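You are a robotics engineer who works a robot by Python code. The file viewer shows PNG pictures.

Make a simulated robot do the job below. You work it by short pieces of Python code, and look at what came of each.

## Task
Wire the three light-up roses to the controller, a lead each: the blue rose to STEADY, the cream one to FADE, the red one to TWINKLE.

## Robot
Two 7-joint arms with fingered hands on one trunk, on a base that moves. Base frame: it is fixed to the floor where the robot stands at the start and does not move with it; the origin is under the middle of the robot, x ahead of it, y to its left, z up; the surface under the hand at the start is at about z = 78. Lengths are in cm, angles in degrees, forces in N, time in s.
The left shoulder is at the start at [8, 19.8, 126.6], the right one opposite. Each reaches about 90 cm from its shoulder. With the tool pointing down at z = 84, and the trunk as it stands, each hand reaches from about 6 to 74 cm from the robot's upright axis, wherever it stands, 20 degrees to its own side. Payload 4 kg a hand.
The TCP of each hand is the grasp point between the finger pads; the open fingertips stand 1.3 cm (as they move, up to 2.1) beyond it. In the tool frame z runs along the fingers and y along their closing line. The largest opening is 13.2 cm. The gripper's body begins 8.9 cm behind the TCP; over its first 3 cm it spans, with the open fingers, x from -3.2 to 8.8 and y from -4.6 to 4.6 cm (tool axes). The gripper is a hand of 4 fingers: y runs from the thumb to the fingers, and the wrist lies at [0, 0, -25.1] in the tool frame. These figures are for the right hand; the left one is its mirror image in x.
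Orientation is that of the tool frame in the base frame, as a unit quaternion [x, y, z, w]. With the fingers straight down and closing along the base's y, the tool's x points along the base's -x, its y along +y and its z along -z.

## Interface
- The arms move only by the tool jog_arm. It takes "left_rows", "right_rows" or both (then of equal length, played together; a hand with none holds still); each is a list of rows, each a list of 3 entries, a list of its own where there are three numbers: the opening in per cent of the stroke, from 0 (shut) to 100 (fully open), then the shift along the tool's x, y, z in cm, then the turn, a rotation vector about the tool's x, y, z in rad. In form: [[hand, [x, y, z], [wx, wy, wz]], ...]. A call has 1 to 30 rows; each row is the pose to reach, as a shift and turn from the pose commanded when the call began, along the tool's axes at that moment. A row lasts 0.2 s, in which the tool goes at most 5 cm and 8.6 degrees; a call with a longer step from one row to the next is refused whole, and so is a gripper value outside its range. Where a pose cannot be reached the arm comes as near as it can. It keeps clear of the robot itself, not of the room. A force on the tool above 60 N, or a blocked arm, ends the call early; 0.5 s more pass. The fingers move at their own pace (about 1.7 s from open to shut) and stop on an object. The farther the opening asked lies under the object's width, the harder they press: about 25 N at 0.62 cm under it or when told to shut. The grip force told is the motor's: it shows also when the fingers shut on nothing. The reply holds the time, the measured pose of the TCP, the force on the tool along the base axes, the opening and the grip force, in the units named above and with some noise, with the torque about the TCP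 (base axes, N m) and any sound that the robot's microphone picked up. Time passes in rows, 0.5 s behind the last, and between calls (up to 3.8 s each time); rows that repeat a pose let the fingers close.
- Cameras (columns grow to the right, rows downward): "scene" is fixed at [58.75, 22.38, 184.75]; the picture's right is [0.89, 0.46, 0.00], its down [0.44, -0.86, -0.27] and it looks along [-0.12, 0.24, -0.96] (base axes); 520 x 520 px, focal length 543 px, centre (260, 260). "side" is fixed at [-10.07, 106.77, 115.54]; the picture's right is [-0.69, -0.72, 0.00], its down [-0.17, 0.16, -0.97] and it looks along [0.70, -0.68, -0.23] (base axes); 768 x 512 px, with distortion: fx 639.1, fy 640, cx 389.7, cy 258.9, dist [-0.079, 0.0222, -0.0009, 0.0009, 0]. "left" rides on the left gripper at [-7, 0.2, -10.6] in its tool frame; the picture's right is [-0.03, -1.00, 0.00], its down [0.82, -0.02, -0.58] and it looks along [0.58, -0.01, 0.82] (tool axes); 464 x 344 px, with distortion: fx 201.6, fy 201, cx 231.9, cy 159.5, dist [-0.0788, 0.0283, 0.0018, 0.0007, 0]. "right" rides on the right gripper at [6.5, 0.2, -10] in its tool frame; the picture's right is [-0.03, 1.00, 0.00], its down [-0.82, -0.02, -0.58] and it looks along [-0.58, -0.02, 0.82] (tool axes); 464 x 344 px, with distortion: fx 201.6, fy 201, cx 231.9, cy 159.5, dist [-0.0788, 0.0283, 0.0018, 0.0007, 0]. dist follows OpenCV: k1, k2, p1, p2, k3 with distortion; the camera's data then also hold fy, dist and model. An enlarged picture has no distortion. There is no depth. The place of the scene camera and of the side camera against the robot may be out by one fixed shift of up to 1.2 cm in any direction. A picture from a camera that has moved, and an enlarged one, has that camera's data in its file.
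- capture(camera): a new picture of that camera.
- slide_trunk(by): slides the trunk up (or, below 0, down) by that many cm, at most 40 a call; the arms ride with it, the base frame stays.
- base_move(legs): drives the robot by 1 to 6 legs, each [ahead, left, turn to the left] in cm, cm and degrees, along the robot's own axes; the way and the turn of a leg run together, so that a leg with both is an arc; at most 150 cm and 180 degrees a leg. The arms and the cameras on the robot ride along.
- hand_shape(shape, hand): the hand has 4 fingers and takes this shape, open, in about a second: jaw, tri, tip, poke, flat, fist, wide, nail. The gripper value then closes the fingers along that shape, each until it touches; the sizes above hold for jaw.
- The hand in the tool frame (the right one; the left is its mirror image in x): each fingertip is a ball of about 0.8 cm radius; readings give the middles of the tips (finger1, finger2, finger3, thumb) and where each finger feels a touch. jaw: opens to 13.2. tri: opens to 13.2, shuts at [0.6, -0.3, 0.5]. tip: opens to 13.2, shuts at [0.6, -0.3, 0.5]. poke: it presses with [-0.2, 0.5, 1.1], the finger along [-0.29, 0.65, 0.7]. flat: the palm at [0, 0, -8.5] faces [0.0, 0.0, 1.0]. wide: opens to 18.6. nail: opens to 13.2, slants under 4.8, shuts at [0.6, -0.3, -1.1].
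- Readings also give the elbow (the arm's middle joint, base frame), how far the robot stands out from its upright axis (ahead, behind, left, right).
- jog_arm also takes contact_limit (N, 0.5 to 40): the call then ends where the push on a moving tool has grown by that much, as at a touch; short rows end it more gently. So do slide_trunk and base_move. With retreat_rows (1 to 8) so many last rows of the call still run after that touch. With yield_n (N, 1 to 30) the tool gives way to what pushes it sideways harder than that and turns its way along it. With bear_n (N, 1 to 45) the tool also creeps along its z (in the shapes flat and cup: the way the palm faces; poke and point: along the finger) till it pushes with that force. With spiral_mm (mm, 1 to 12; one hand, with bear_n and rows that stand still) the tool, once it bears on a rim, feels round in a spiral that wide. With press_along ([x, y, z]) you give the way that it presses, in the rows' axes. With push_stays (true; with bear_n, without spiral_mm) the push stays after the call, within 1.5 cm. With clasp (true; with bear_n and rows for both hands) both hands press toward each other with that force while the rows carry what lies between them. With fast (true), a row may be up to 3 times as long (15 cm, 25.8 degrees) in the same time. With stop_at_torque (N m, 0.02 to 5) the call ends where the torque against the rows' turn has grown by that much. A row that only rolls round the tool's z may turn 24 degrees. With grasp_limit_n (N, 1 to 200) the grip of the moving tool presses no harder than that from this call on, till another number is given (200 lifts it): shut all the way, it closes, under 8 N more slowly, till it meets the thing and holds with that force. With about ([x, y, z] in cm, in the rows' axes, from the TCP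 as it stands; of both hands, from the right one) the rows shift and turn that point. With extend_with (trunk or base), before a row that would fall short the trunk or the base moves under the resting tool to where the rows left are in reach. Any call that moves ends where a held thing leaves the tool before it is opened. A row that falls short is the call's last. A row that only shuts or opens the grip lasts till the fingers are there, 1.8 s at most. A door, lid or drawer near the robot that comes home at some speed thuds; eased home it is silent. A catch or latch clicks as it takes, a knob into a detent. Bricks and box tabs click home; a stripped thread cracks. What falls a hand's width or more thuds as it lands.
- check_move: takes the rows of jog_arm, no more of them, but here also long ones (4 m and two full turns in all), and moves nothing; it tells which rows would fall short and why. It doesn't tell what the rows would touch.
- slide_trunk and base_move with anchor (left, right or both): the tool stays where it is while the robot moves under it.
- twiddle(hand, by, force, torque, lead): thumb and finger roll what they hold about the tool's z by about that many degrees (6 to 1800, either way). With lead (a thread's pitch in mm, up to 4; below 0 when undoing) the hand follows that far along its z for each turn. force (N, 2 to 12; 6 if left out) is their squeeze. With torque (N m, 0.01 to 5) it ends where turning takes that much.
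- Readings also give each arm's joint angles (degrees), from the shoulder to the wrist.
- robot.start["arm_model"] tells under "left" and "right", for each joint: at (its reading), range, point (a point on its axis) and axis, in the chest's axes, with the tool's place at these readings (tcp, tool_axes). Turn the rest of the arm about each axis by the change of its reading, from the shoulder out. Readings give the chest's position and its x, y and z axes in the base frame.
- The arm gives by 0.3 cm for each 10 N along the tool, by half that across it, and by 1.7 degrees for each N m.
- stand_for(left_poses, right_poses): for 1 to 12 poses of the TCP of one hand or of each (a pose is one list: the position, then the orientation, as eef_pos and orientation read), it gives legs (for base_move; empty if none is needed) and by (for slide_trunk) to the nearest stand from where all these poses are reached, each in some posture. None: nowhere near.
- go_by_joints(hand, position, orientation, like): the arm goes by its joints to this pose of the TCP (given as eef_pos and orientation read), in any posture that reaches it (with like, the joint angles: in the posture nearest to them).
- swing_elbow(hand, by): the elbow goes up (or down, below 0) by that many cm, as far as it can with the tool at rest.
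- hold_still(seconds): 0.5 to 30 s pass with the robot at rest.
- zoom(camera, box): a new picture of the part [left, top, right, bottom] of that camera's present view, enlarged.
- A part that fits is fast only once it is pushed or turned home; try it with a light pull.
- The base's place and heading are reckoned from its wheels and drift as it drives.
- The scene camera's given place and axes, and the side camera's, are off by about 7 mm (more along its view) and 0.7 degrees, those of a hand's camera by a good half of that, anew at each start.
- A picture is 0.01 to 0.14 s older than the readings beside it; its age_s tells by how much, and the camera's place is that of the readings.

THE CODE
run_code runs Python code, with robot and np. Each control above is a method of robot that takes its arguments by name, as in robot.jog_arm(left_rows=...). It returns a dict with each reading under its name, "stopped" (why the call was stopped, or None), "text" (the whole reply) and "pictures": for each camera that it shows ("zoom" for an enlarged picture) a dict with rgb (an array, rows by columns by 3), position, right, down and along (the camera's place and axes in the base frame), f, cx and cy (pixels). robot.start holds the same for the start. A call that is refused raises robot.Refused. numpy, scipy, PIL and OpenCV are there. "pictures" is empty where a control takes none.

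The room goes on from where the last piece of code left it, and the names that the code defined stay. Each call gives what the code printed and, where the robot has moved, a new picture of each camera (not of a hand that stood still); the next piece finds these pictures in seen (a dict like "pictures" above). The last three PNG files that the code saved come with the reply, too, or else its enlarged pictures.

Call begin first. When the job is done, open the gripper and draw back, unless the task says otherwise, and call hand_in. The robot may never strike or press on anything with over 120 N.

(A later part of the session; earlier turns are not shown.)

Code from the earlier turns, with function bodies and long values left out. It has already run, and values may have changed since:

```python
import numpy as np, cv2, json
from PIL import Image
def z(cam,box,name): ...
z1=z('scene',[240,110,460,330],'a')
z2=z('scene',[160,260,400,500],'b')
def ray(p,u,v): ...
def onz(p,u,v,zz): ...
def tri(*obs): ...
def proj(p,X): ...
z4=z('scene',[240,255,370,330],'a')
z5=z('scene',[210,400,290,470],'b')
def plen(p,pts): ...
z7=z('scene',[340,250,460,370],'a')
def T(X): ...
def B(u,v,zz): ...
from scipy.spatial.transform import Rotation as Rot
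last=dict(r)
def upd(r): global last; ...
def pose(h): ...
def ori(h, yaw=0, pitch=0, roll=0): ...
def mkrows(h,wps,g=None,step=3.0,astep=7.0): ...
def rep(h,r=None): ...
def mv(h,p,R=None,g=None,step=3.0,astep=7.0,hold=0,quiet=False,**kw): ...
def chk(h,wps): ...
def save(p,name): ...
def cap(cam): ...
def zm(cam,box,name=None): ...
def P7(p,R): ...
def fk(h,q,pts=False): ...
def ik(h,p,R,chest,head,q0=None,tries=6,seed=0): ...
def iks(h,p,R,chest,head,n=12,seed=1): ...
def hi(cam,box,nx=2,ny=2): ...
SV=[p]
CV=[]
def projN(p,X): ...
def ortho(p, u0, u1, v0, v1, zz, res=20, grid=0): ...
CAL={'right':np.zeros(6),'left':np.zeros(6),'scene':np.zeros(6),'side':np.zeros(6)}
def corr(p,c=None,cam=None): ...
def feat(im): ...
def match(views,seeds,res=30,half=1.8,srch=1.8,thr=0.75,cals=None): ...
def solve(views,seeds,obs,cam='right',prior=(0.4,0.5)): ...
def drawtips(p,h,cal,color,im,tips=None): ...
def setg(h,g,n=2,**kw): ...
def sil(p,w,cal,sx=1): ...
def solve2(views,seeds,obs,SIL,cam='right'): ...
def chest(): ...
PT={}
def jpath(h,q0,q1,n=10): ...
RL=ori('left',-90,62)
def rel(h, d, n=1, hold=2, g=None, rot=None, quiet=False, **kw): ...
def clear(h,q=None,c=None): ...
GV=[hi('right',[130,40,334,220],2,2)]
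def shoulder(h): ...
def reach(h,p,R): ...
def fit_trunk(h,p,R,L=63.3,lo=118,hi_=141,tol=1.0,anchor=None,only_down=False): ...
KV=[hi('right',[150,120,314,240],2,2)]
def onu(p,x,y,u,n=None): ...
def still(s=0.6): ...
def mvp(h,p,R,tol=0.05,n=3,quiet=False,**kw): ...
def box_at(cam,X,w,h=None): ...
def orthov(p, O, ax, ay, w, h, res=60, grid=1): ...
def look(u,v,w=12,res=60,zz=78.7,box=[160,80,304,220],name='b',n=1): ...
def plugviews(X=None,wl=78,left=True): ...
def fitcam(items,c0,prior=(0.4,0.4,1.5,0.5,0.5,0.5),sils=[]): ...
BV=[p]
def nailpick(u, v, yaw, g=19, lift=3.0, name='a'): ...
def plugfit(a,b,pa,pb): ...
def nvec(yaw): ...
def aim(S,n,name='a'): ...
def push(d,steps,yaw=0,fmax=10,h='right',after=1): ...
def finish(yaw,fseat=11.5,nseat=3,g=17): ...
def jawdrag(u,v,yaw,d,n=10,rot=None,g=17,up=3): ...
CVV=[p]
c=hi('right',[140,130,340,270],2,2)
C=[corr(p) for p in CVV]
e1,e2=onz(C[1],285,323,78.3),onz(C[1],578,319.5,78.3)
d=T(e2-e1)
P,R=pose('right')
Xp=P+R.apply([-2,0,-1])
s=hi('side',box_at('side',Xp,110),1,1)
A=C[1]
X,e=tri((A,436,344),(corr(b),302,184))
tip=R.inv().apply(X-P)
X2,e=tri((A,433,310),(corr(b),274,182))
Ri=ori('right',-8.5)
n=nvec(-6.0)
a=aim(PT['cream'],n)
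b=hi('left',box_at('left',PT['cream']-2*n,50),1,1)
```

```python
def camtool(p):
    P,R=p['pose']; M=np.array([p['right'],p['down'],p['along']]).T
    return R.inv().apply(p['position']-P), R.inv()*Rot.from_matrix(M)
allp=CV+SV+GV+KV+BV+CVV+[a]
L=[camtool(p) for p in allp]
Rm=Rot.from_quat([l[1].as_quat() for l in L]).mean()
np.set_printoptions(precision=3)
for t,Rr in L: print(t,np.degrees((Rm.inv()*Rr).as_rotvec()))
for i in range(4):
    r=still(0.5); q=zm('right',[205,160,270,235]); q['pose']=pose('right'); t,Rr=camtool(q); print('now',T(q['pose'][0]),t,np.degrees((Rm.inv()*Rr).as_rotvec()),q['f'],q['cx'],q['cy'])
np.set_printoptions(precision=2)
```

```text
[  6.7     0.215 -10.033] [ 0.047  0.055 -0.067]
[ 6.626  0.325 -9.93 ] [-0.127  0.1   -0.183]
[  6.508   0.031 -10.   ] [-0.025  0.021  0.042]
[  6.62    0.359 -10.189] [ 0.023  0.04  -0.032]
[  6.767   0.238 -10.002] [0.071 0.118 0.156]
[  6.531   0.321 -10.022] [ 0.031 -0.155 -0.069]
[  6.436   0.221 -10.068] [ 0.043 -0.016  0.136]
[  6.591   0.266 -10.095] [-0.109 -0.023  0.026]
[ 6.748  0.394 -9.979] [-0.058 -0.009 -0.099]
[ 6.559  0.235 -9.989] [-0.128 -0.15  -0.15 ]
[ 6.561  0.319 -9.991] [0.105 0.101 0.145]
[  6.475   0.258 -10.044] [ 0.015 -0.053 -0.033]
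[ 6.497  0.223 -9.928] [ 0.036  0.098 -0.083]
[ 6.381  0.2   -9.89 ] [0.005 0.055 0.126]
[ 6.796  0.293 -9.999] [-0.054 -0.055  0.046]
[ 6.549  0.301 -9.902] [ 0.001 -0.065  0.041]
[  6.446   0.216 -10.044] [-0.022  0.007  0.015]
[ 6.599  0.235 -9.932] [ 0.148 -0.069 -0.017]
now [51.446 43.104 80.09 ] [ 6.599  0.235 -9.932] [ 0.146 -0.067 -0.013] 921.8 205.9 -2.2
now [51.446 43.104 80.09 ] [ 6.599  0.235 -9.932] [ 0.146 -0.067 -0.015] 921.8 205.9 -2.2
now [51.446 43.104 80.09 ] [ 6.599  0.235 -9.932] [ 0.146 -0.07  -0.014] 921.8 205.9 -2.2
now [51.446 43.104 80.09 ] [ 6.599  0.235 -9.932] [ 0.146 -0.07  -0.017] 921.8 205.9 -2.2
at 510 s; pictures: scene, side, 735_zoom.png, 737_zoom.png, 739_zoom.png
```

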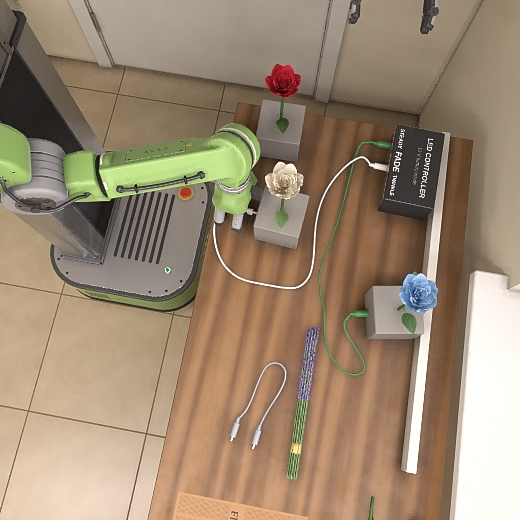

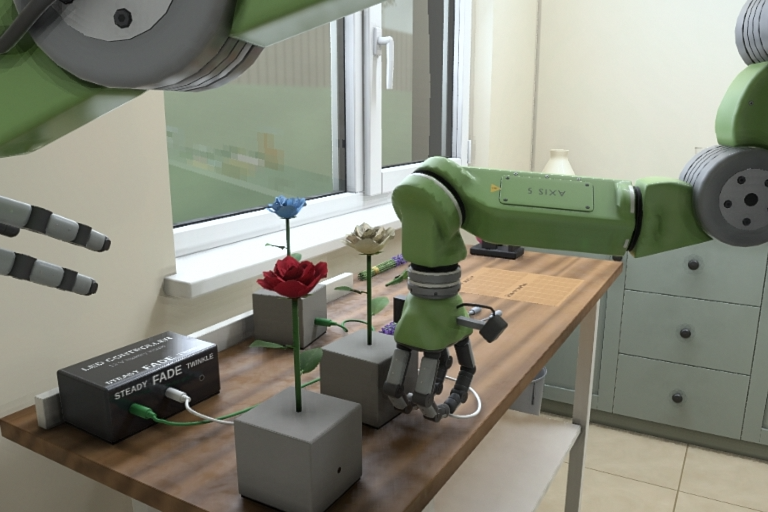

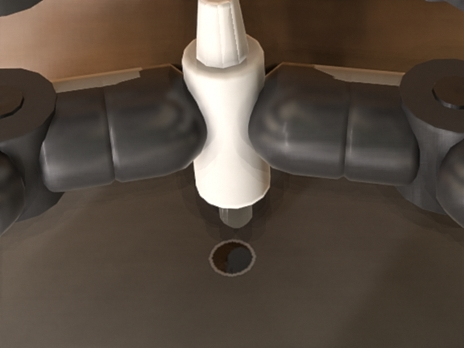

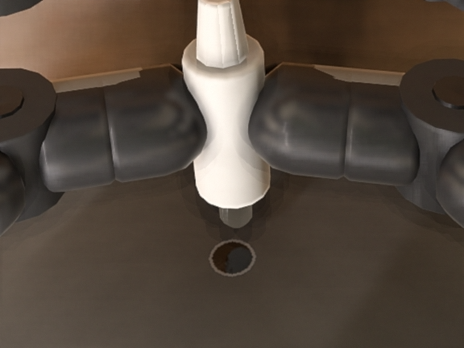

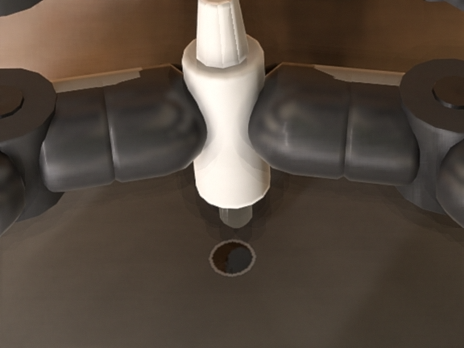

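```python
def eye(name='a'):
    q=zm('right',[210,165,265,225]); im=cv2.resize(q['rgb'],None,fx=1.6,fy=1.6,interpolation=cv2.INTER_CUBIC)
    if name: Image.fromarray(im).save(name+'.png')
    return im
r=rel('right',[0,-0.07,0.3],2,2); ims=[eye(None)]
for i in range(5):
    r=rel('right',T(n)*0.15,1,3,quiet=True); F=T(r['right_mean force']); print(T(pose('right')[0]),F)
    if F[0]<-0.9: break
ims.append(eye(None)); Image.fromarray(np.hstack(ims)).save('a.png')
```

```text
right T [51.42 43.15 80.5 ] z [-0. -0. -1.] x [-0.99  0.15  0.  ] F [ 0.33 -0.31  0.2 ] w 0.0 g 19.9 J [-19.5, -15.8, 19.9, 90.1, 141.3, 115.7, 78.8] stop None
  > right_mean force: [0.39, 0.09, 0.19]
  > right_touch: [-, [-1.86, 0.56, -0.9], [-1.81, -0.5, -1.08], -]
[51.64 43.24 80.4 ] [0.06 0.07 0.08]
[51.84 43.2  80.28] [ 0.24 -0.42  0.01]
[51.88 43.13 80.39] [-0.55 -0.49  0.37]
[52.07 43.09 80.36] [-2.52  0.27  0.29]
at 514 s; pictures: scene, right, side, a.png
```

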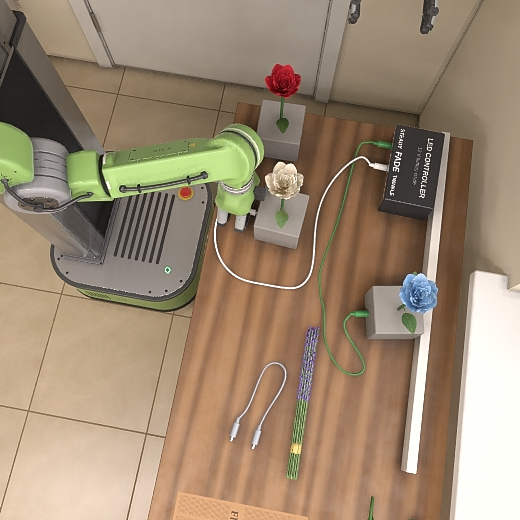

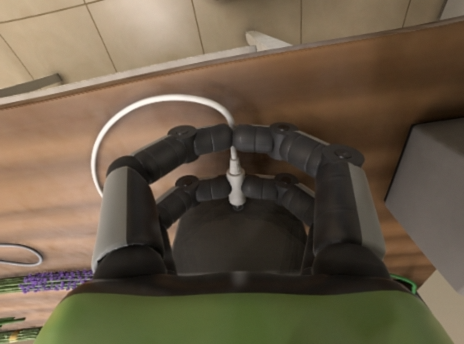

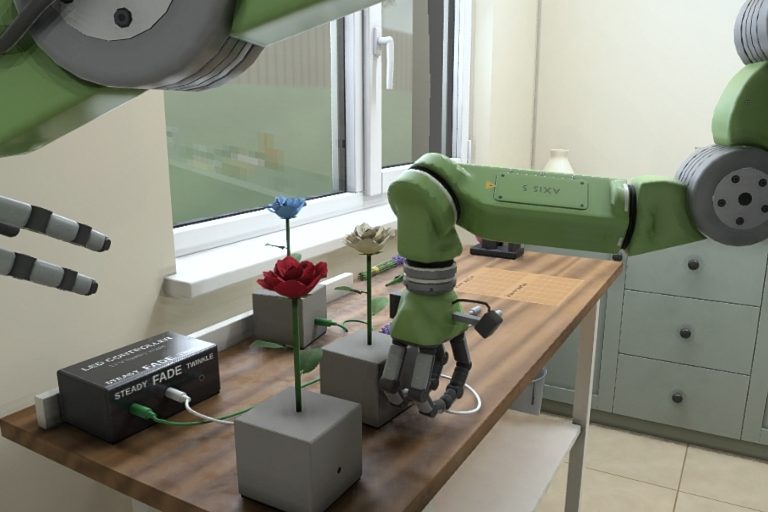

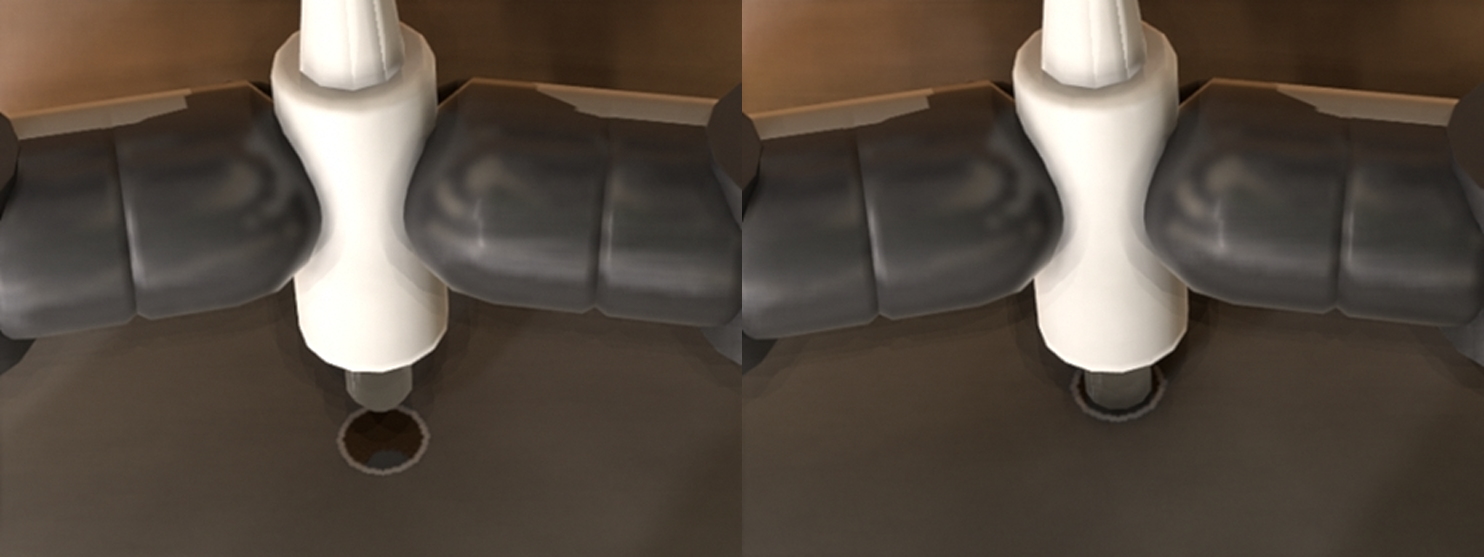

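```python
s0=zm('scene',[240,150,330,260]); 
ok=push(0.2,7,-6,fmax=13); print(ok)
eye('a'); s1=zm('scene',[240,150,330,260]); Image.fromarray(np.hstack([s0['rgb'],s1['rgb']])).save('b.png')
```

```text
0 [52.2  43.17 80.42] F [-4.31  0.51  0.41] g 20.0 [] 
1 [52.45 43.03 80.35] F [-5.81  0.65  0.59] g 20.6 [] 
2 [52.51 43.1  80.19] F [-8.44  0.74  0.9 ] g 19.9 [] 
3 [52.57 42.95 80.27] F [-10.47   1.36   1.28] g 20.4 [] 
4 [52.81 42.92 80.38] F [-8.48  1.77  1.68] g 19.7 ['heard: snap'] 
5 [52.84 42.88 80.39] F [-10.57   3.05   1.87] g 19.7 [] 
True
at 521 s; pictures: scene, right, side, a.png, b.png
```

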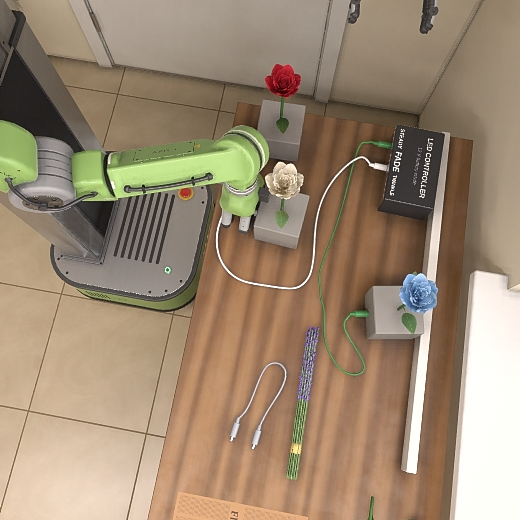

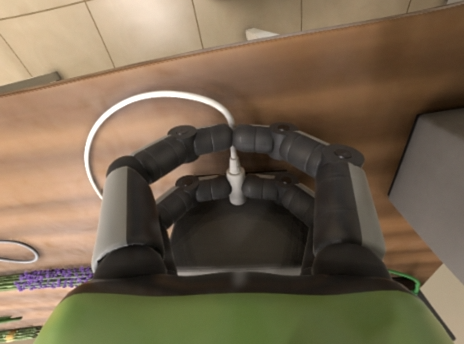

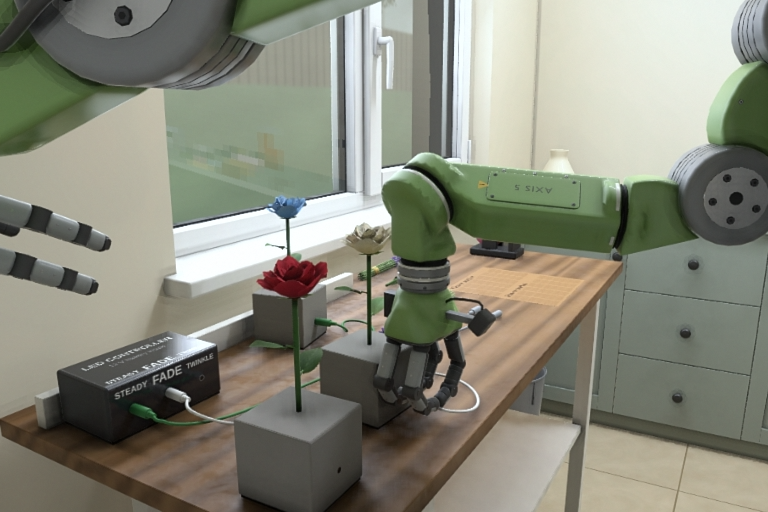

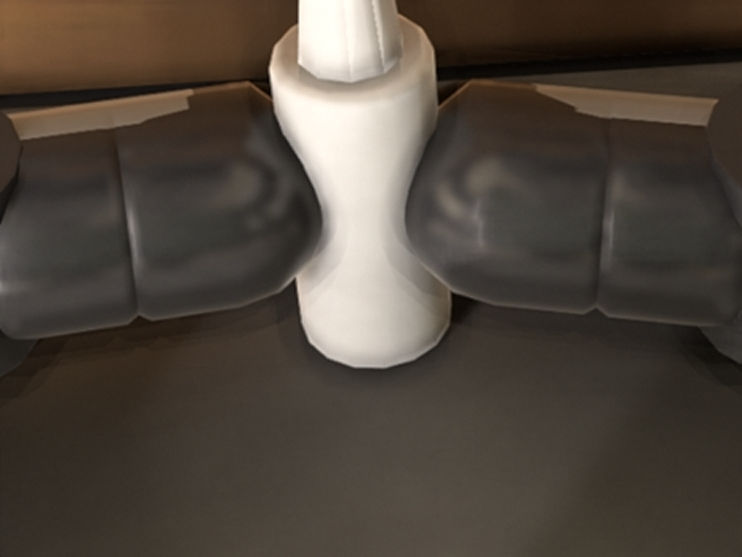

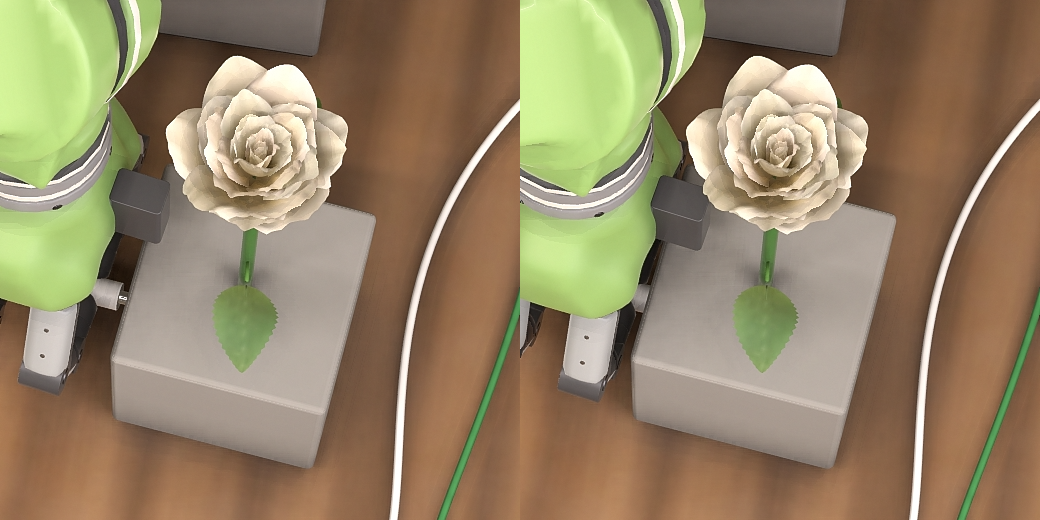

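```python
r=rel('right',[0,0.1,0.03],1,1,quiet=True)
finish(-6,nseat=1,fseat=10,g=17)
r=rel('right',[-0.6,0,0],1,1,quiet=True)
r=rel('right',[-2,0.2,4],4,2)
a=hi('right',[130,100,334,240],2,2); save(a,'a')
mv('right',B(48,30,88),ori('right',-20),hold=1,quiet=True)
mv('right',B(56,10,88),ori('right',-60),hold=1); print(clear('right'),T(chest()[0]))
zm('scene',[200,100,460,360],'b')
```

```text
seat [52.99 42.88 80.36] [-13.02   0.27   2.69]
pull [52.98 42.89 80.37] [-10.48  -0.29   1.95] []
pull [52.98 42.93 80.36] [-8.28 -2.01  3.46] []
pull [52.95 42.89 80.41] [-4.04 -0.24  0.87] []
pull [52.82 42.98 80.58] [-1.19 -1.23  0.88] []
pull [52.8  42.99 80.58] [ 2.11 -2.01  0.67] []
right T [52.79 43.05 80.53] z [ 0. -0. -1.] x [-0.99  0.15 -0.  ] F [-0.15 -0.16  0.4 ] w 2.33 g 0.0 J [-18.7, -13.5, 19.9, 88.0, 141.2, 115.8, 77.9] stop None
  > right_mean force: [0.57, -0.54, 0.42]
right T [50.42 43.16 84.48] z [ 0. -0. -1.] x [-0.99  0.15 -0.  ] F [ 0.11 -0.34  0.7 ] w 2.33 g 0.0 J [-20.3, -20.2, 25.6, 95.7, 135.2, 126.3, 73.5] stop None
  > right_mean force: [-0.1, -0.17, 0.19]
right T [56.03 10.05 87.81] z [ 0.  0. -1.] x [-0.5   0.87  0.  ] F [-0.16  0.15  0.2 ] w 2.33 g 0.0 J [33.8, 0.1, 25.7, 78.4, 132.5, 131.1, 68.1] stop None
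({'cream': array([21.1, 23.9, 23.9]), 'red': array([33.6, 42.1, 33.2]), 'blue': array([25.6, 24.6, 44. ])}, array([ 30.65,  27.1 , 109.1 ])) [ 14.43  53.1  139.44]
at 535 s; pictures: scene, right, side, a.png, b.png
```

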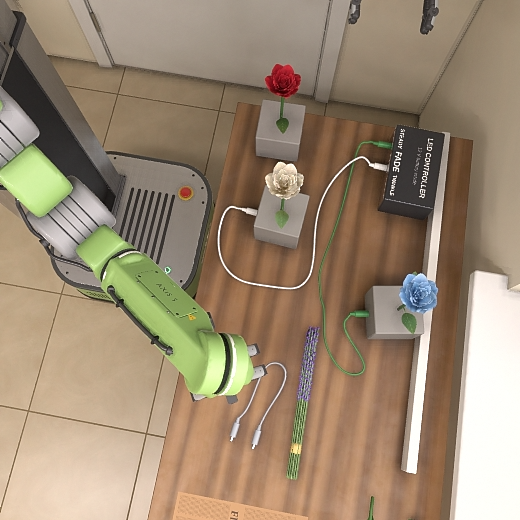

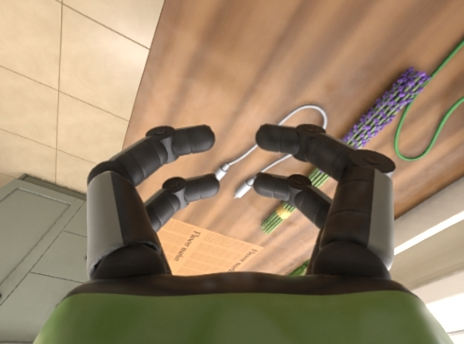

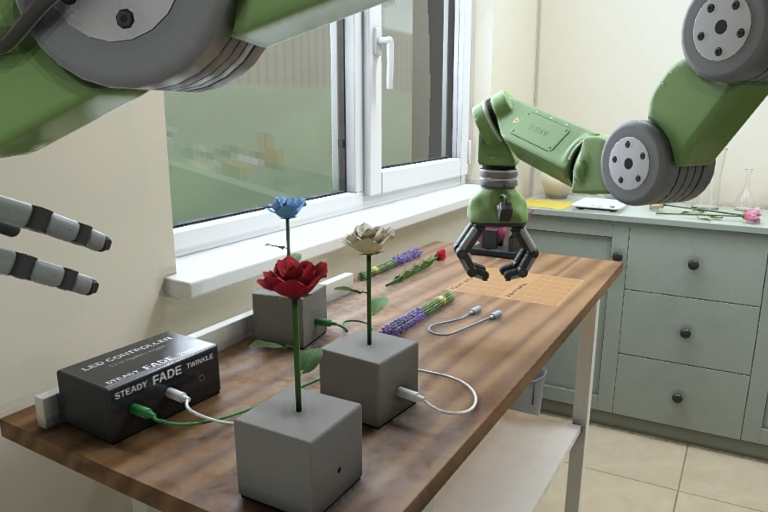

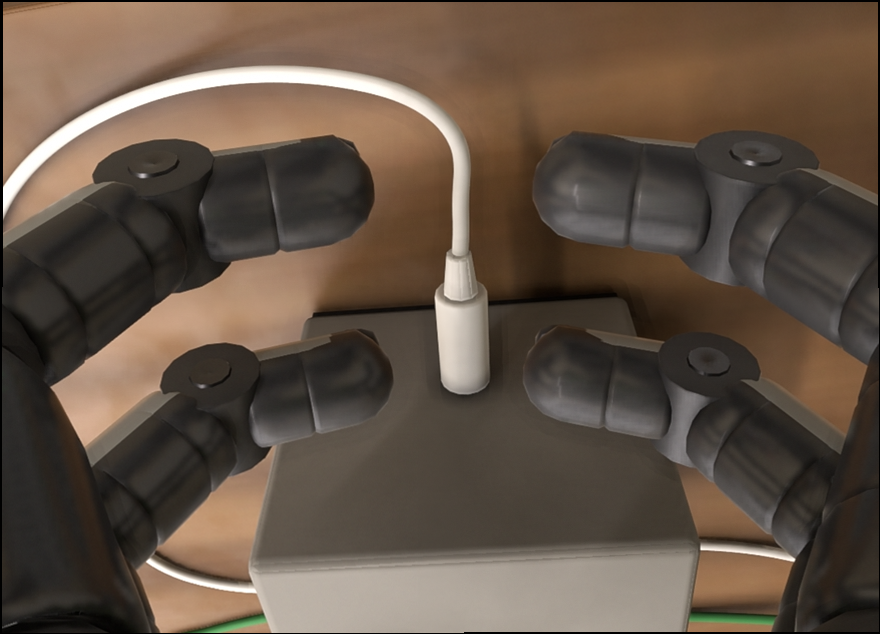

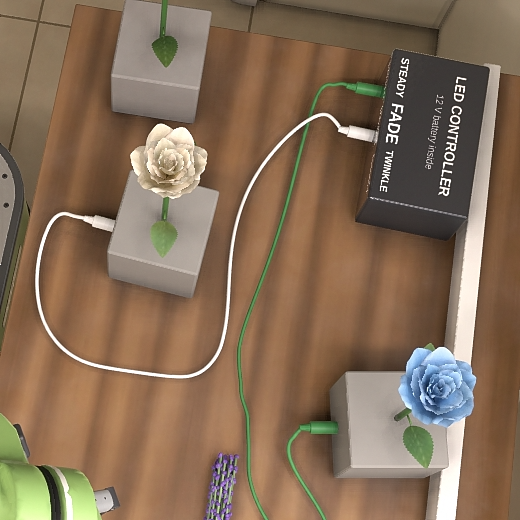

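```python
z1['cam']='scene'; z2['cam']='scene'; z4['cam']='scene'; z5['cam']='scene'; z7['cam']='scene'
it=[(z1,(207,110),PT['red FL']),(z1,(188,214),PT['red FR']),(z1,(299,230),PT['red BR']),(z1,(314,125),PT['red BL']),(z1,(33,277),PT['cr FR']),(z1,(139,301),PT['cr BR']),(z1,(165,202),PT['cr BL']),(z1,(339,211),PT['ctl FR']),(z1,(362,35),PT['ctl FL']),
(z4,(348,241),B(72.13,30.4,78.65)),(z4,(429,243),B(76.05,30.95,78.65)),(z4,(190,218),B(64.05,30.25,78.65)),(z4,(121,181),B(60.45,31.7,78.65)),(z7,(122.5,276.5),PT['blue'])]
CAL['scene']=fitcam(it,np.zeros(6),prior=(1,1,2,1,1,1))
def smap(u0=44,u1=92,v0=10,v1=72,zz=78.2,res=20,name='a',box=[170,90,470,390],grid=2):
    q=hi('scene',box,2,2); im=ortho(corr(q),u0,u1,v0,v1,zz,res,grid)
    if name: Image.fromarray(im).save(name+'.png')
    return q,im
q,im=smap()
```

```text
cal [ 0.48 -1.99  0.6  -0.89  0.06  0.81] res [0.13 0.69 0.2  0.13 0.22 0.22 0.23 0.08 0.25 0.15 0.1  0.03 0.16 0.19]
at 535 s; pictures: a.png
```

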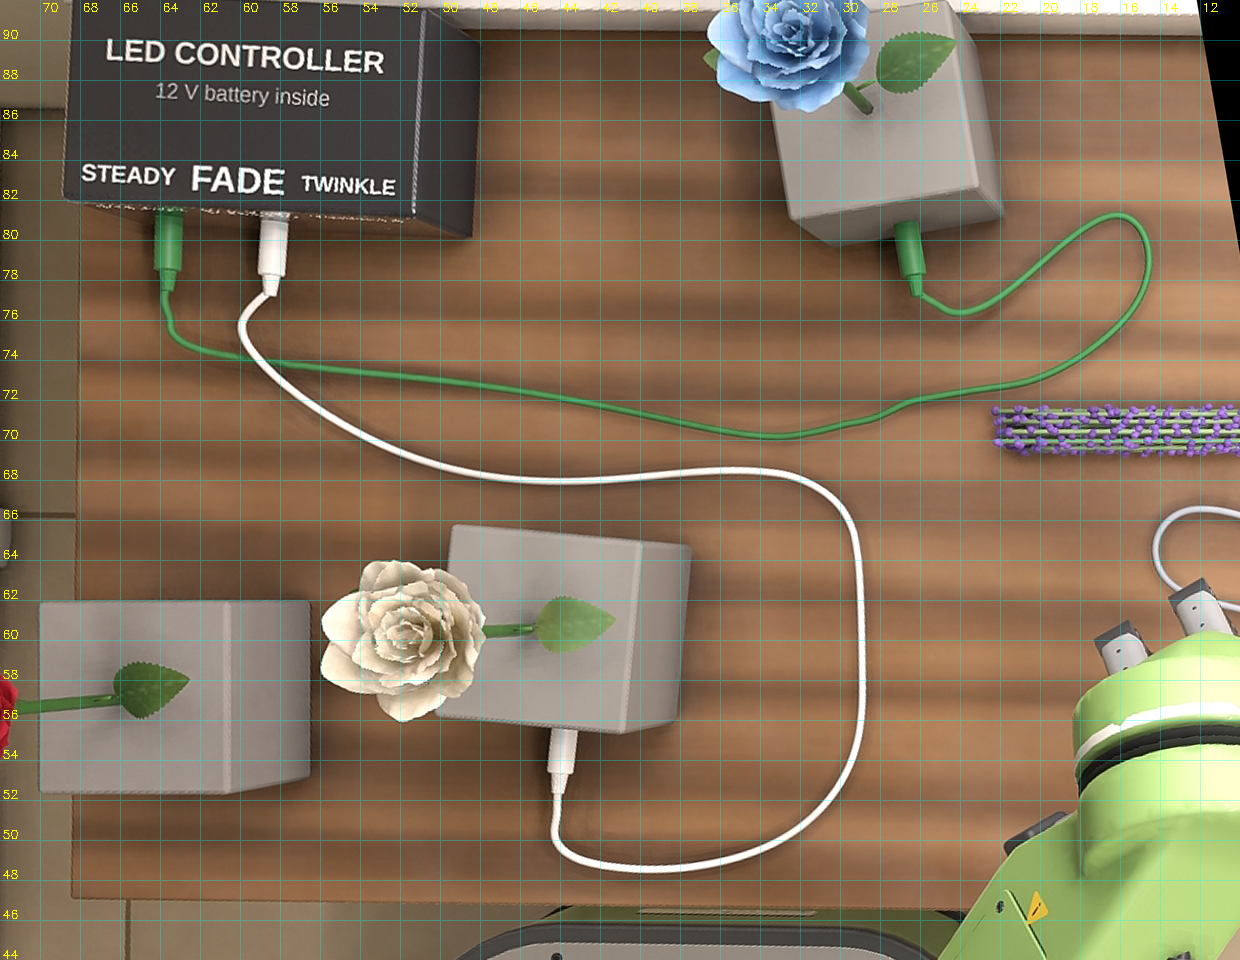

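```python
mv('right',B(66,18,88),ori('right',40),hold=1,quiet=True)
mv('right',B(72.5,30,87),ori('right',90),hold=1,quiet=True)
mv('right',B(72.5,42,86),ori('right',90),hold=1,quiet=True); print(clear('right'))
mv('right',B(71.2,51,84),ori('right',90),hold=2); print(clear('right'),T(chest()[0]))
setg('right',42,2); print(last['right_fingertips'])
p=look(71,52,w=18,res=45,zz=78.2,box=[90,50,374,240],n=2)
print(np.linalg.norm(reach('right',B(71,51,77.7),ori('right',90))),np.linalg.norm(reach('right',B(78,41,77.7),ori('right',90))))
```

```text
({'cream': array([ 4.6,  2.9, 13.4]), 'red': array([14.3, 15.3, 21.2]), 'blue': array([12.5, 10.9, 35.1])}, array([ 42.2 ,  36.6 , 114.17]))
right T [71.31 51.31 84.14] z [ 0.01 -0.   -1.  ] x [ 0. -1.  0.] F [-0.03 -0.1   0.  ] w 2.33 g 0.0 J [-21.0, 27.5, 14.9, 44.4, 147.1, 104.2, -12.6] stop None
  > right_mean force: [0.19, 0.17, 0.02]
({'cream': array([ 3.8,  4.9, 12.9]), 'red': array([ 7.4,  7.7, 18.4]), 'blue': array([19.5, 19.4, 36. ])}, array([ 42.52,  40.67, 114.72])) [ 14.64  53.15 139.52]
[[1.84, 3.45, -0.58], [-1.79, 3.64, -0.65], [-1.79, -3.65, -0.61], [1.89, -3.46, -0.47]]
63.73333094028102 67.3653592098557
at 544 s; pictures: scene, right, side, b.png
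```

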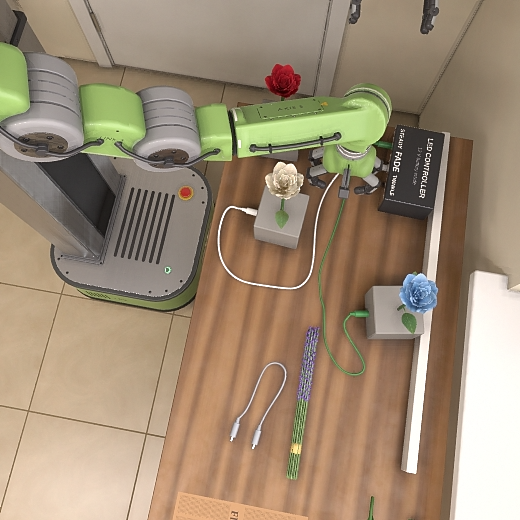

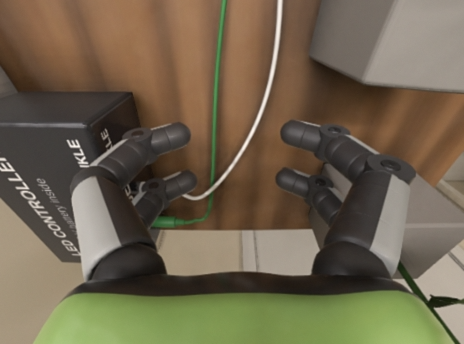

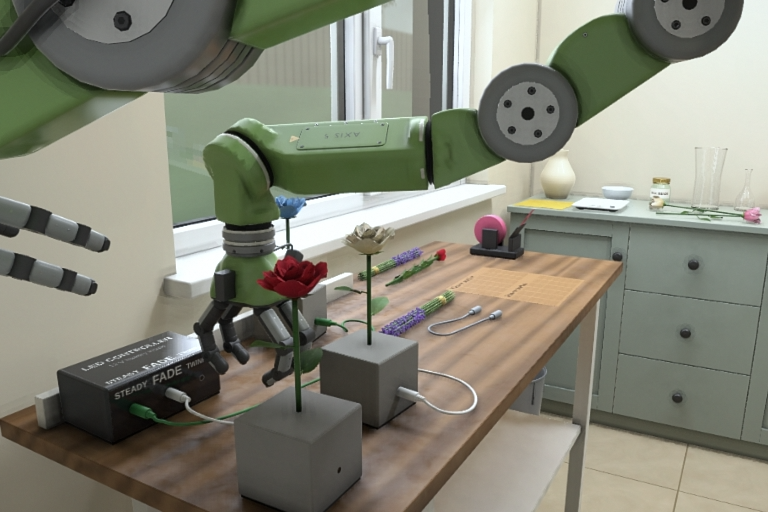

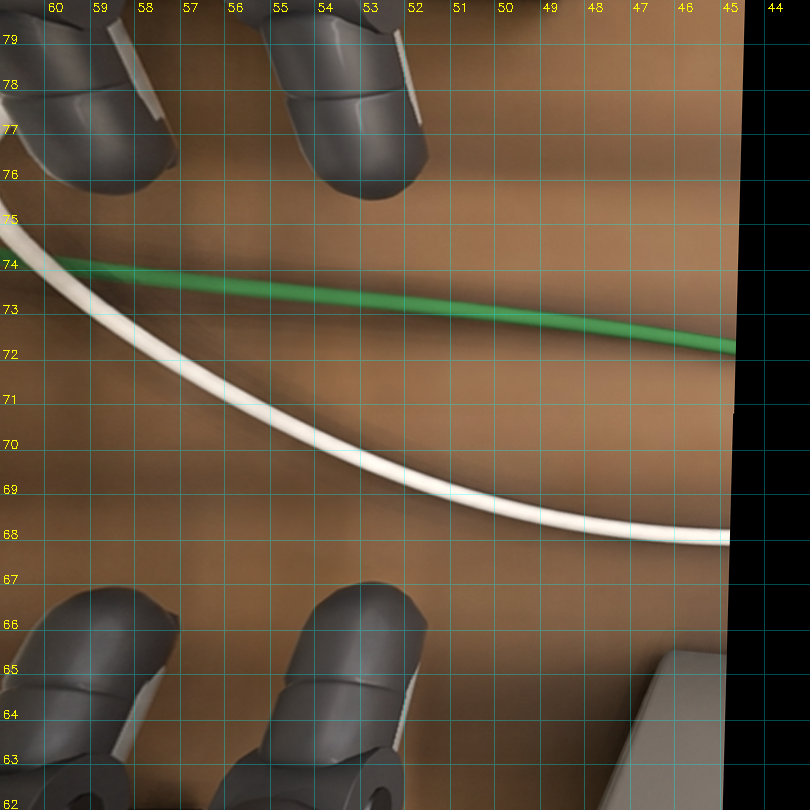

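```python
setg('right',15,2)
mv('right',B(72.5,50,87),ori('right',90),hold=1,quiet=True)
mv('right',B(72.5,30,88),ori('right',90),hold=1,quiet=True)
mv('right',B(64,8,96),ori('right',0),hold=1); print(T(chest()[0])); rep('left')
def lpose(cu,cv,psi,off=2.0*0+1.9,zz=84.3,pitch=62):
    b=nvec(psi+90); return B(cu,cv,zz)+off*b, ori('left',psi-90,pitch)
for cz in (126,132,138):
    c=chest()[0].copy(); c[2]=cz; q=np.array([19.6,-17.9,48.8,53.4,107.7,-130.4,-146.8])
    print(cz)
    for (cu,cv,psi) in [(57.6,60.8,0),(60,60.5,20),(62,60.5,40),(64,61,60),(65.5,61.5,75),(66.5,62,90),(66,60,45),(67,56,8),(69.5,53.5,8)]:
        p,R=lpose(cu,cv,psi); e,q=ik('left',p,R,c,chest()[1],q,tries=1)
        X,M,Pj=fk('left',q,True); Cc=Rot.from_euler('z',chest()[1],degrees=True).as_matrix()
        print('  ',psi,round(e,2),q.round(0),'elbow',T(Cc@Pj[3]+c))
```

```text
right T [64.33  8.03 95.85] z [ 0.01 -0.   -1.  ] x [-1.   -0.   -0.01] F [-0.77  0.23  0.7 ] w 1.89 g 0.1 J [30.3, 13.5, 34.3, 61.5, 126.6, 139.7, 5.2] stop None
[ 14.6   53.12 139.55]
left T [ 74.43  74.63 103.14] z [-0.   -0.88 -0.47] x [ 0.   -0.47  0.88] F [-0.1   0.03  0.3 ] w 11.18 g 0.0 J [25.8, 38.7, 20.0, 27.3, 113.4, -141.6, -140.9] stop None
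126
   0 0.0 [  20.  -22.   58.   55.  113. -137. -136.] elbow [28.76 74.77 99.07]
   20 0.0 [  21.  -34.   56.   71.   98. -111. -141.] elbow [22.93 72.72 97.99]
   40 0.0 [  16.  -46.   54.   84.   82.  -82. -141.] elbow [16.9  71.09 98.24]
   60 0.0 [   2.  -54.   54.   90.   57.  -48. -129.] elbow [12.6  72.38 99.41]
   75 0.0 [-13. -54.  52.  92.  11. -34. -84.] elbow [12.56 75.08 99.24]
   90 0.0 [-27. -45.  45.  94. -25. -49. -33.] elbow [15.34 76.48 97.35]
   45 0.0 [  10.  -30.   32.   96.   74.  -76. -132.] elbow [18.7  71.95 94.84]
   8 0.0 [  11.   -1.   29.   68.  101. -116. -136.] elbow [33.4  74.51 96.3 ]
   8 0.0 [   7.    4.   27.   64.   98. -111. -139.] elbow [35.63 74.03 96.9 ]
132
   0 0.0 [  20.  -16.   47.   52.  106. -130. -149.] elbow [ 29.45  75.01 103.4 ]
   20 0.0 [  21.  -28.   47.   66.   96. -106. -151.] elbow [ 23.51  72.94 102.53]
   40 0.0 [  16.  -40.   46.   77.   84.  -77. -152.] elbow [ 17.55  71.26 102.85]
   60 0.0 [   2.  -48.   48.   82.   63.  -41. -142.] elbow [ 13.47  72.4  104.05]
   75 0.0 [-13. -49.  47.  83.   9. -23. -87.] elbow [ 13.42  74.88 104.04]
   90 0.0 [-28. -38.  35.  89. -34. -42. -26.] elbow [ 15.8   76.24 101.88]
   45 0.0 [  10.  -23.   21.   92.   76.  -70. -142.] elbow [18.88 71.98 99.7 ]
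   8 0.0 [  11.    6.   17.   64.   98. -110. -148.] elbow [ 33.83  74.59 101.28]
   8 0.0 [   7.   11.   15.   60.   95. -104. -150.] elbow [ 36.19  74.09 102.04]
138
   0 0.0 [  20.   -7.   35.   45.   99. -122. -162.] elbow [ 30.99  75.55 108.26]
   20 0.0 [  21.  -20.   37.   58.   94. -100. -162.] elbow [ 24.86  73.42 107.3 ]
   40 0.0 [  16.  -32.   38.   69.   86.  -72. -162.] elbow [ 18.94  71.64 107.49]
   60 0.0 [   2.  -41.   40.   74.   73.  -36. -157.] elbow [ 15.02  72.44 108.47]
   75 0.01 [ -13.  -52.   64.   53.   16.   -4. -104.] elbow [ 16.7   74.06 111.99]
   90 0.0 [ -28.  -52.   95.    8.   67.   30. -156.] elbow [ 23.3   72.19 117.9 ]
   45 0.0 [  10.  -39.   64.   41.   88.  -57. -172.] elbow [ 22.68  72.61 111.38]
   8 0.0 [  11.    4.   39.   24.   93.  -97. -172.] elbow [ 37.44  75.22 111.43]
   8 0.0 [   7.   12.   29.   26.   92.  -93. -172.] elbow [ 39.65  74.45 111.36]
at 553 s; pictures: scene, right, side
```

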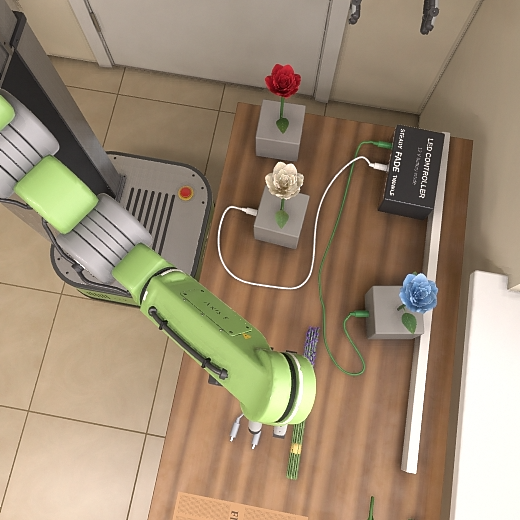

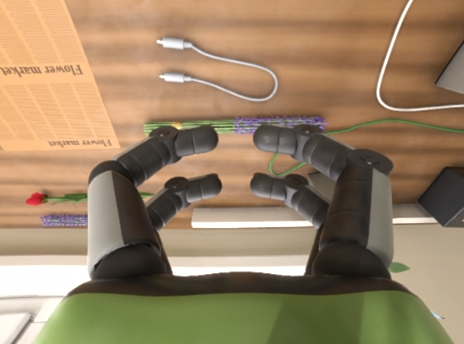

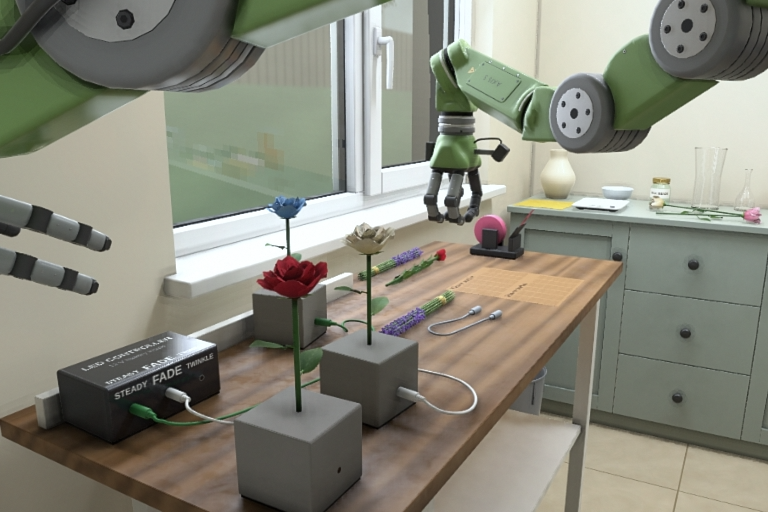

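```python
r=upd(robot.slide_trunk(by=-11)); rep('right'); rep('left'); print(T(chest()[0]))
setg('left',85,2)
mv('left',B(60,74,90),RL,hold=1)
mv('left',B(57.55,68,86.8),RL,hold=2)
p=hi('left',[60,0,404,220],2,2); save(p,'a')
print(T(chest()[0]))
```

```text
right T [64.27  8.05 85.14] z [ 0.01  0.   -1.  ] x [-1.    0.   -0.01] F [ 0.41 -0.02  0.8 ] w 1.89 g 0.2 J [30.3, 13.4, 34.6, 61.0, 127.0, 139.2, 5.6] stop None
left T [74.34 74.68 92.07] z [ 0.   -0.88 -0.47] x [ 0.   -0.47  0.88] F [ 0.32  0.01 -0.4 ] w 11.18 g 0.1 J [25.8, 39.0, 18.7, 28.3, 113.4, -141.6, -140.9] stop None
[ 14.52  53.1  128.69]
left T [60.16 74.11 89.97] z [ 0.   -0.88 -0.47] x [ 0.   -0.47  0.88] F [-0.45  0.24 -0.7 ] w 11.18 g 0.1 J [33.0, -6.9, 61.6, 33.3, 127.0, -159.3, -128.4] stop None
left T [57.47 67.82 86.98] z [ 0.   -0.88 -0.47] x [ 0.   -0.47  0.88] F [ 0.4  0.3 -0.4] w 11.18 g 0.0 J [27.4, -17.8, 58.8, 46.1, 116.9, -145.7, -137.6] stop None
  > left_mean force: [-0.05, -0.05, 0.04]
[ 14.42  53.07 130.31]
at 559 s; pictures: scene, right, left, side, a.png
```

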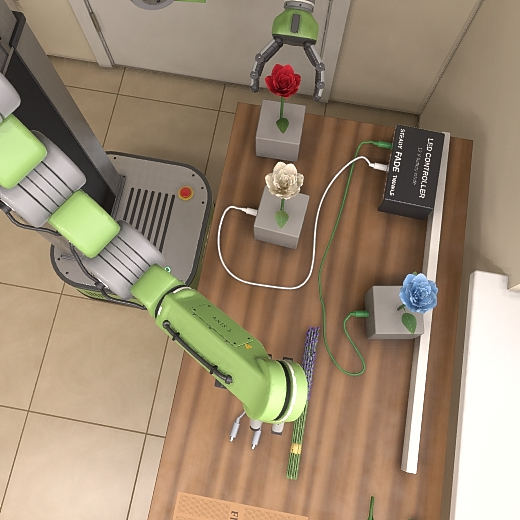

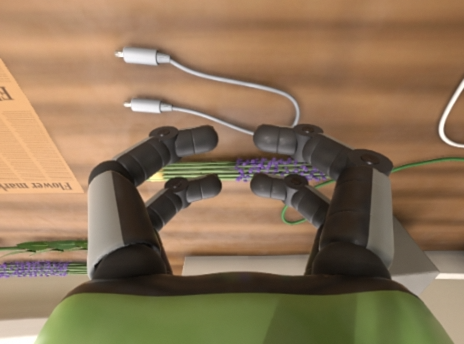

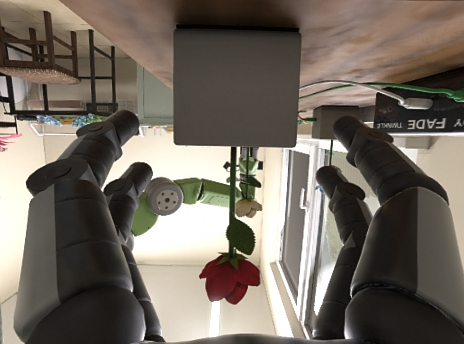

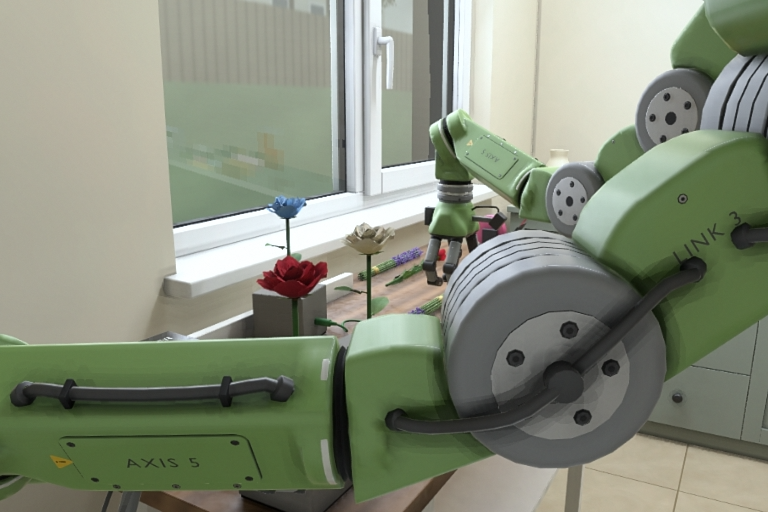

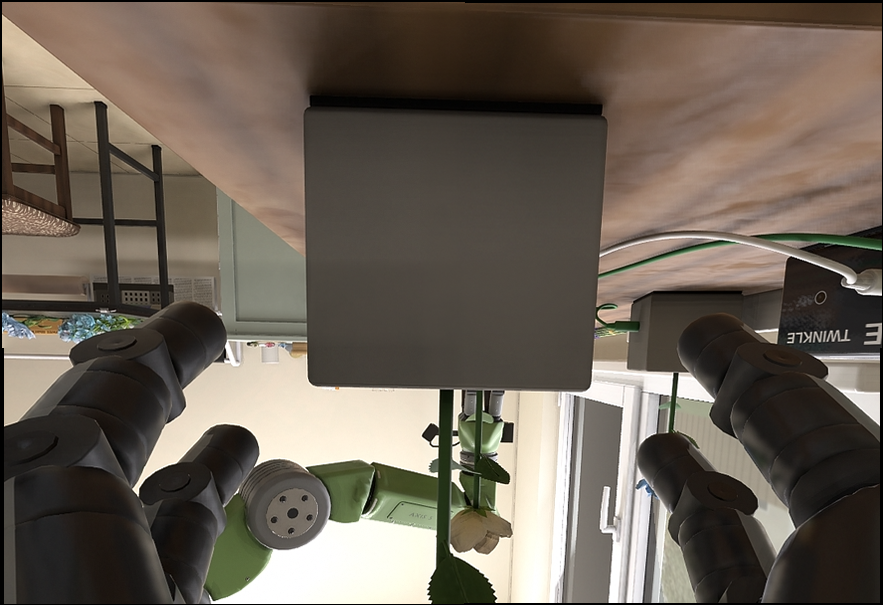

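```python
A=corr(p); e1,e2=onz(A,307,384,86.15),onz(A,591,389,86.15); print(T(onz(A,310,96,78.0)),T(onz(A,601,105,78.0)))
r=upd(robot.slide_trunk(by=-3,anchor='both')); print(T(chest()[0]))
r=mv('left',B(57.55,62.85,84.0),RL,step=1.0,hold=2,contact_limit=4)
r=setg('left',72,1); r=setg('left',55,3); rep('left',r)
r=rel('left',[0,0,1.3],3,3); print(last['left_ft_torque'])
```

```text
[53.06 65.14 78.  ] [61.6  65.19 78.  ]
[ 14.49  53.05 127.68]
left T [57.44 62.63 83.84] z [-0.   -0.88 -0.47] x [-0.01 -0.47  0.88] F [ 0.19 -1.1   0.1 ] w 11.18 g 0.1 J [20.3, -20.6, 55.0, 54.1, 111.0, -135.5, -140.7] stop None
  > left_mean force: [0.06, -0.22, 0.03]
left T [57.44 62.62 83.84] z [-0.01 -0.88 -0.47] x [-0.01 -0.47  0.88] F [-0.1  -1.02 -1.  ] w 8.17 g 25.0 J [20.3, -20.6, 55.0, 54.1, 111.0, -135.5, -140.6] stop None
  > left_mean force: [-0.05, -0.19, 0.25]
  > left_touch: [[-1.79, 4.49, 0.51], [1.75, 4.45, 0.47], [1.79, -4.56, 0.47], [-1.82, -4.44, 0.52]]
left T [57.65 62.91 85.2 ] z [-0.   -0.88 -0.48] x [-0.01 -0.48  0.88] F [ -0.85  -0.06 -14.4 ] w 8.18 g 25.9 J [20.2, -21.9, 57.6, 54.9, 112.3, -137.2, -137.6] stop None
  > left_mean force: [0.04, -0.11, -14.56]
  > left_touch: [[-1.78, 4.51, 0.53], [1.82, 4.36, 0.51], [1.86, -4.61, 0.54], [-1.95, -4.61, 0.59]]
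[0.29, 0.07, 0.0]
at 567 s; pictures: scene, left, side
```

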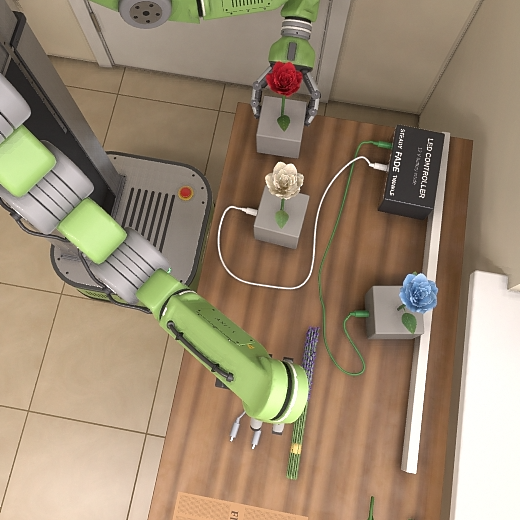

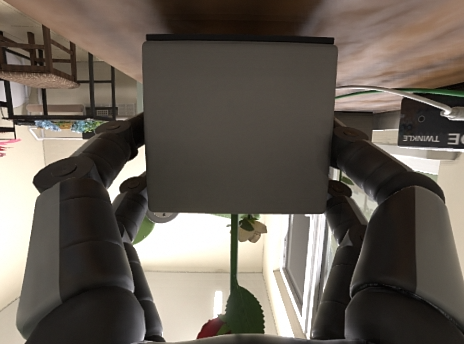

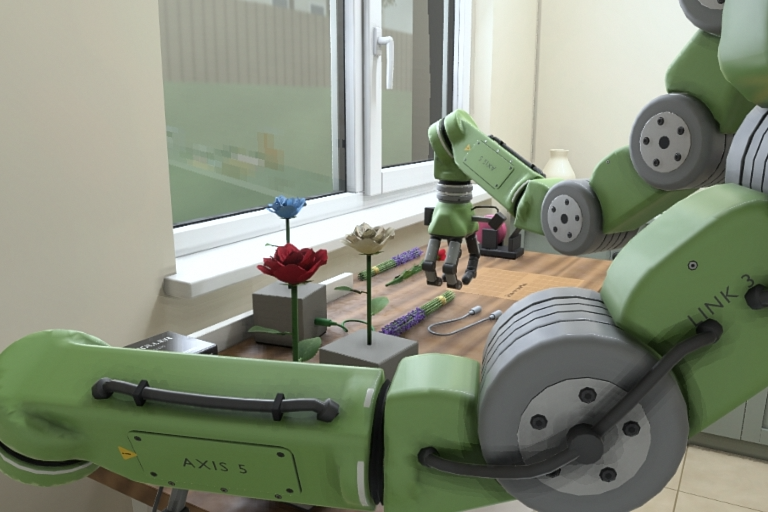

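```python
for (cu,cv,psi) in [(60.5,60.8,20),(63,61,45),(64.5,61.5,68),(66.3,62,90)]:
    p_,R_=lpose(cu,cv,psi,off=1.85,zz=85.2)
    r=mv('left',p_,R_,step=0.8,astep=3,hold=2); print(last['left_elbow'],T(chest()[0]))
    if r['stopped'] or 'out of reach' in r['text']: break
```

```text
left T [59.94 62.42 85.08] z [ 0.31 -0.83 -0.46] x [ 0.16 -0.43  0.89] F [  0.68   0.53 -14.4 ] w 8.18 g 25.4 J [20.7, -32.6, 54.7, 70.1, 98.2, -110.3, -142.2] stop None
  > left_mean force: [0.3, -0.03, -14.48]
  > left_touch: [[-1.78, 4.44, 0.53], [1.83, 4.42, 0.52], [1.82, -4.6, 0.54], [-1.88, -4.56, 0.48]]
[0.75, 76.72, 99.32] [ 14.57  53.09 127.65]
left T [61.05 62.56 85.22] z [ 0.54 -0.7  -0.47] x [ 0.29 -0.36  0.88] F [  0.16   0.89 -14.2 ] w 8.18 g 25.5 J [17.2, -41.2, 49.9, 85.7, 84.6, -87.1, -139.9] stop stopped in row 8 (left hand): the arm was blocked (arm near the robot's body); the commanded pose is now the measured one
  > left_touch: [[-1.82, 4.57, 0.49], [1.79, 4.38, 0.51], [1.82, -4.6, 0.55], [-1.86, -4.48, 0.41]]
  > stops so far: 1
  > stopped in row 8 (left hand): the arm was blocked (arm near the robot's body); the commanded pose is now the measured one
[-3.23, 73.67, 98.4] [ 14.68  53.06 127.04]
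at 572 s; pictures: scene, left, side
```

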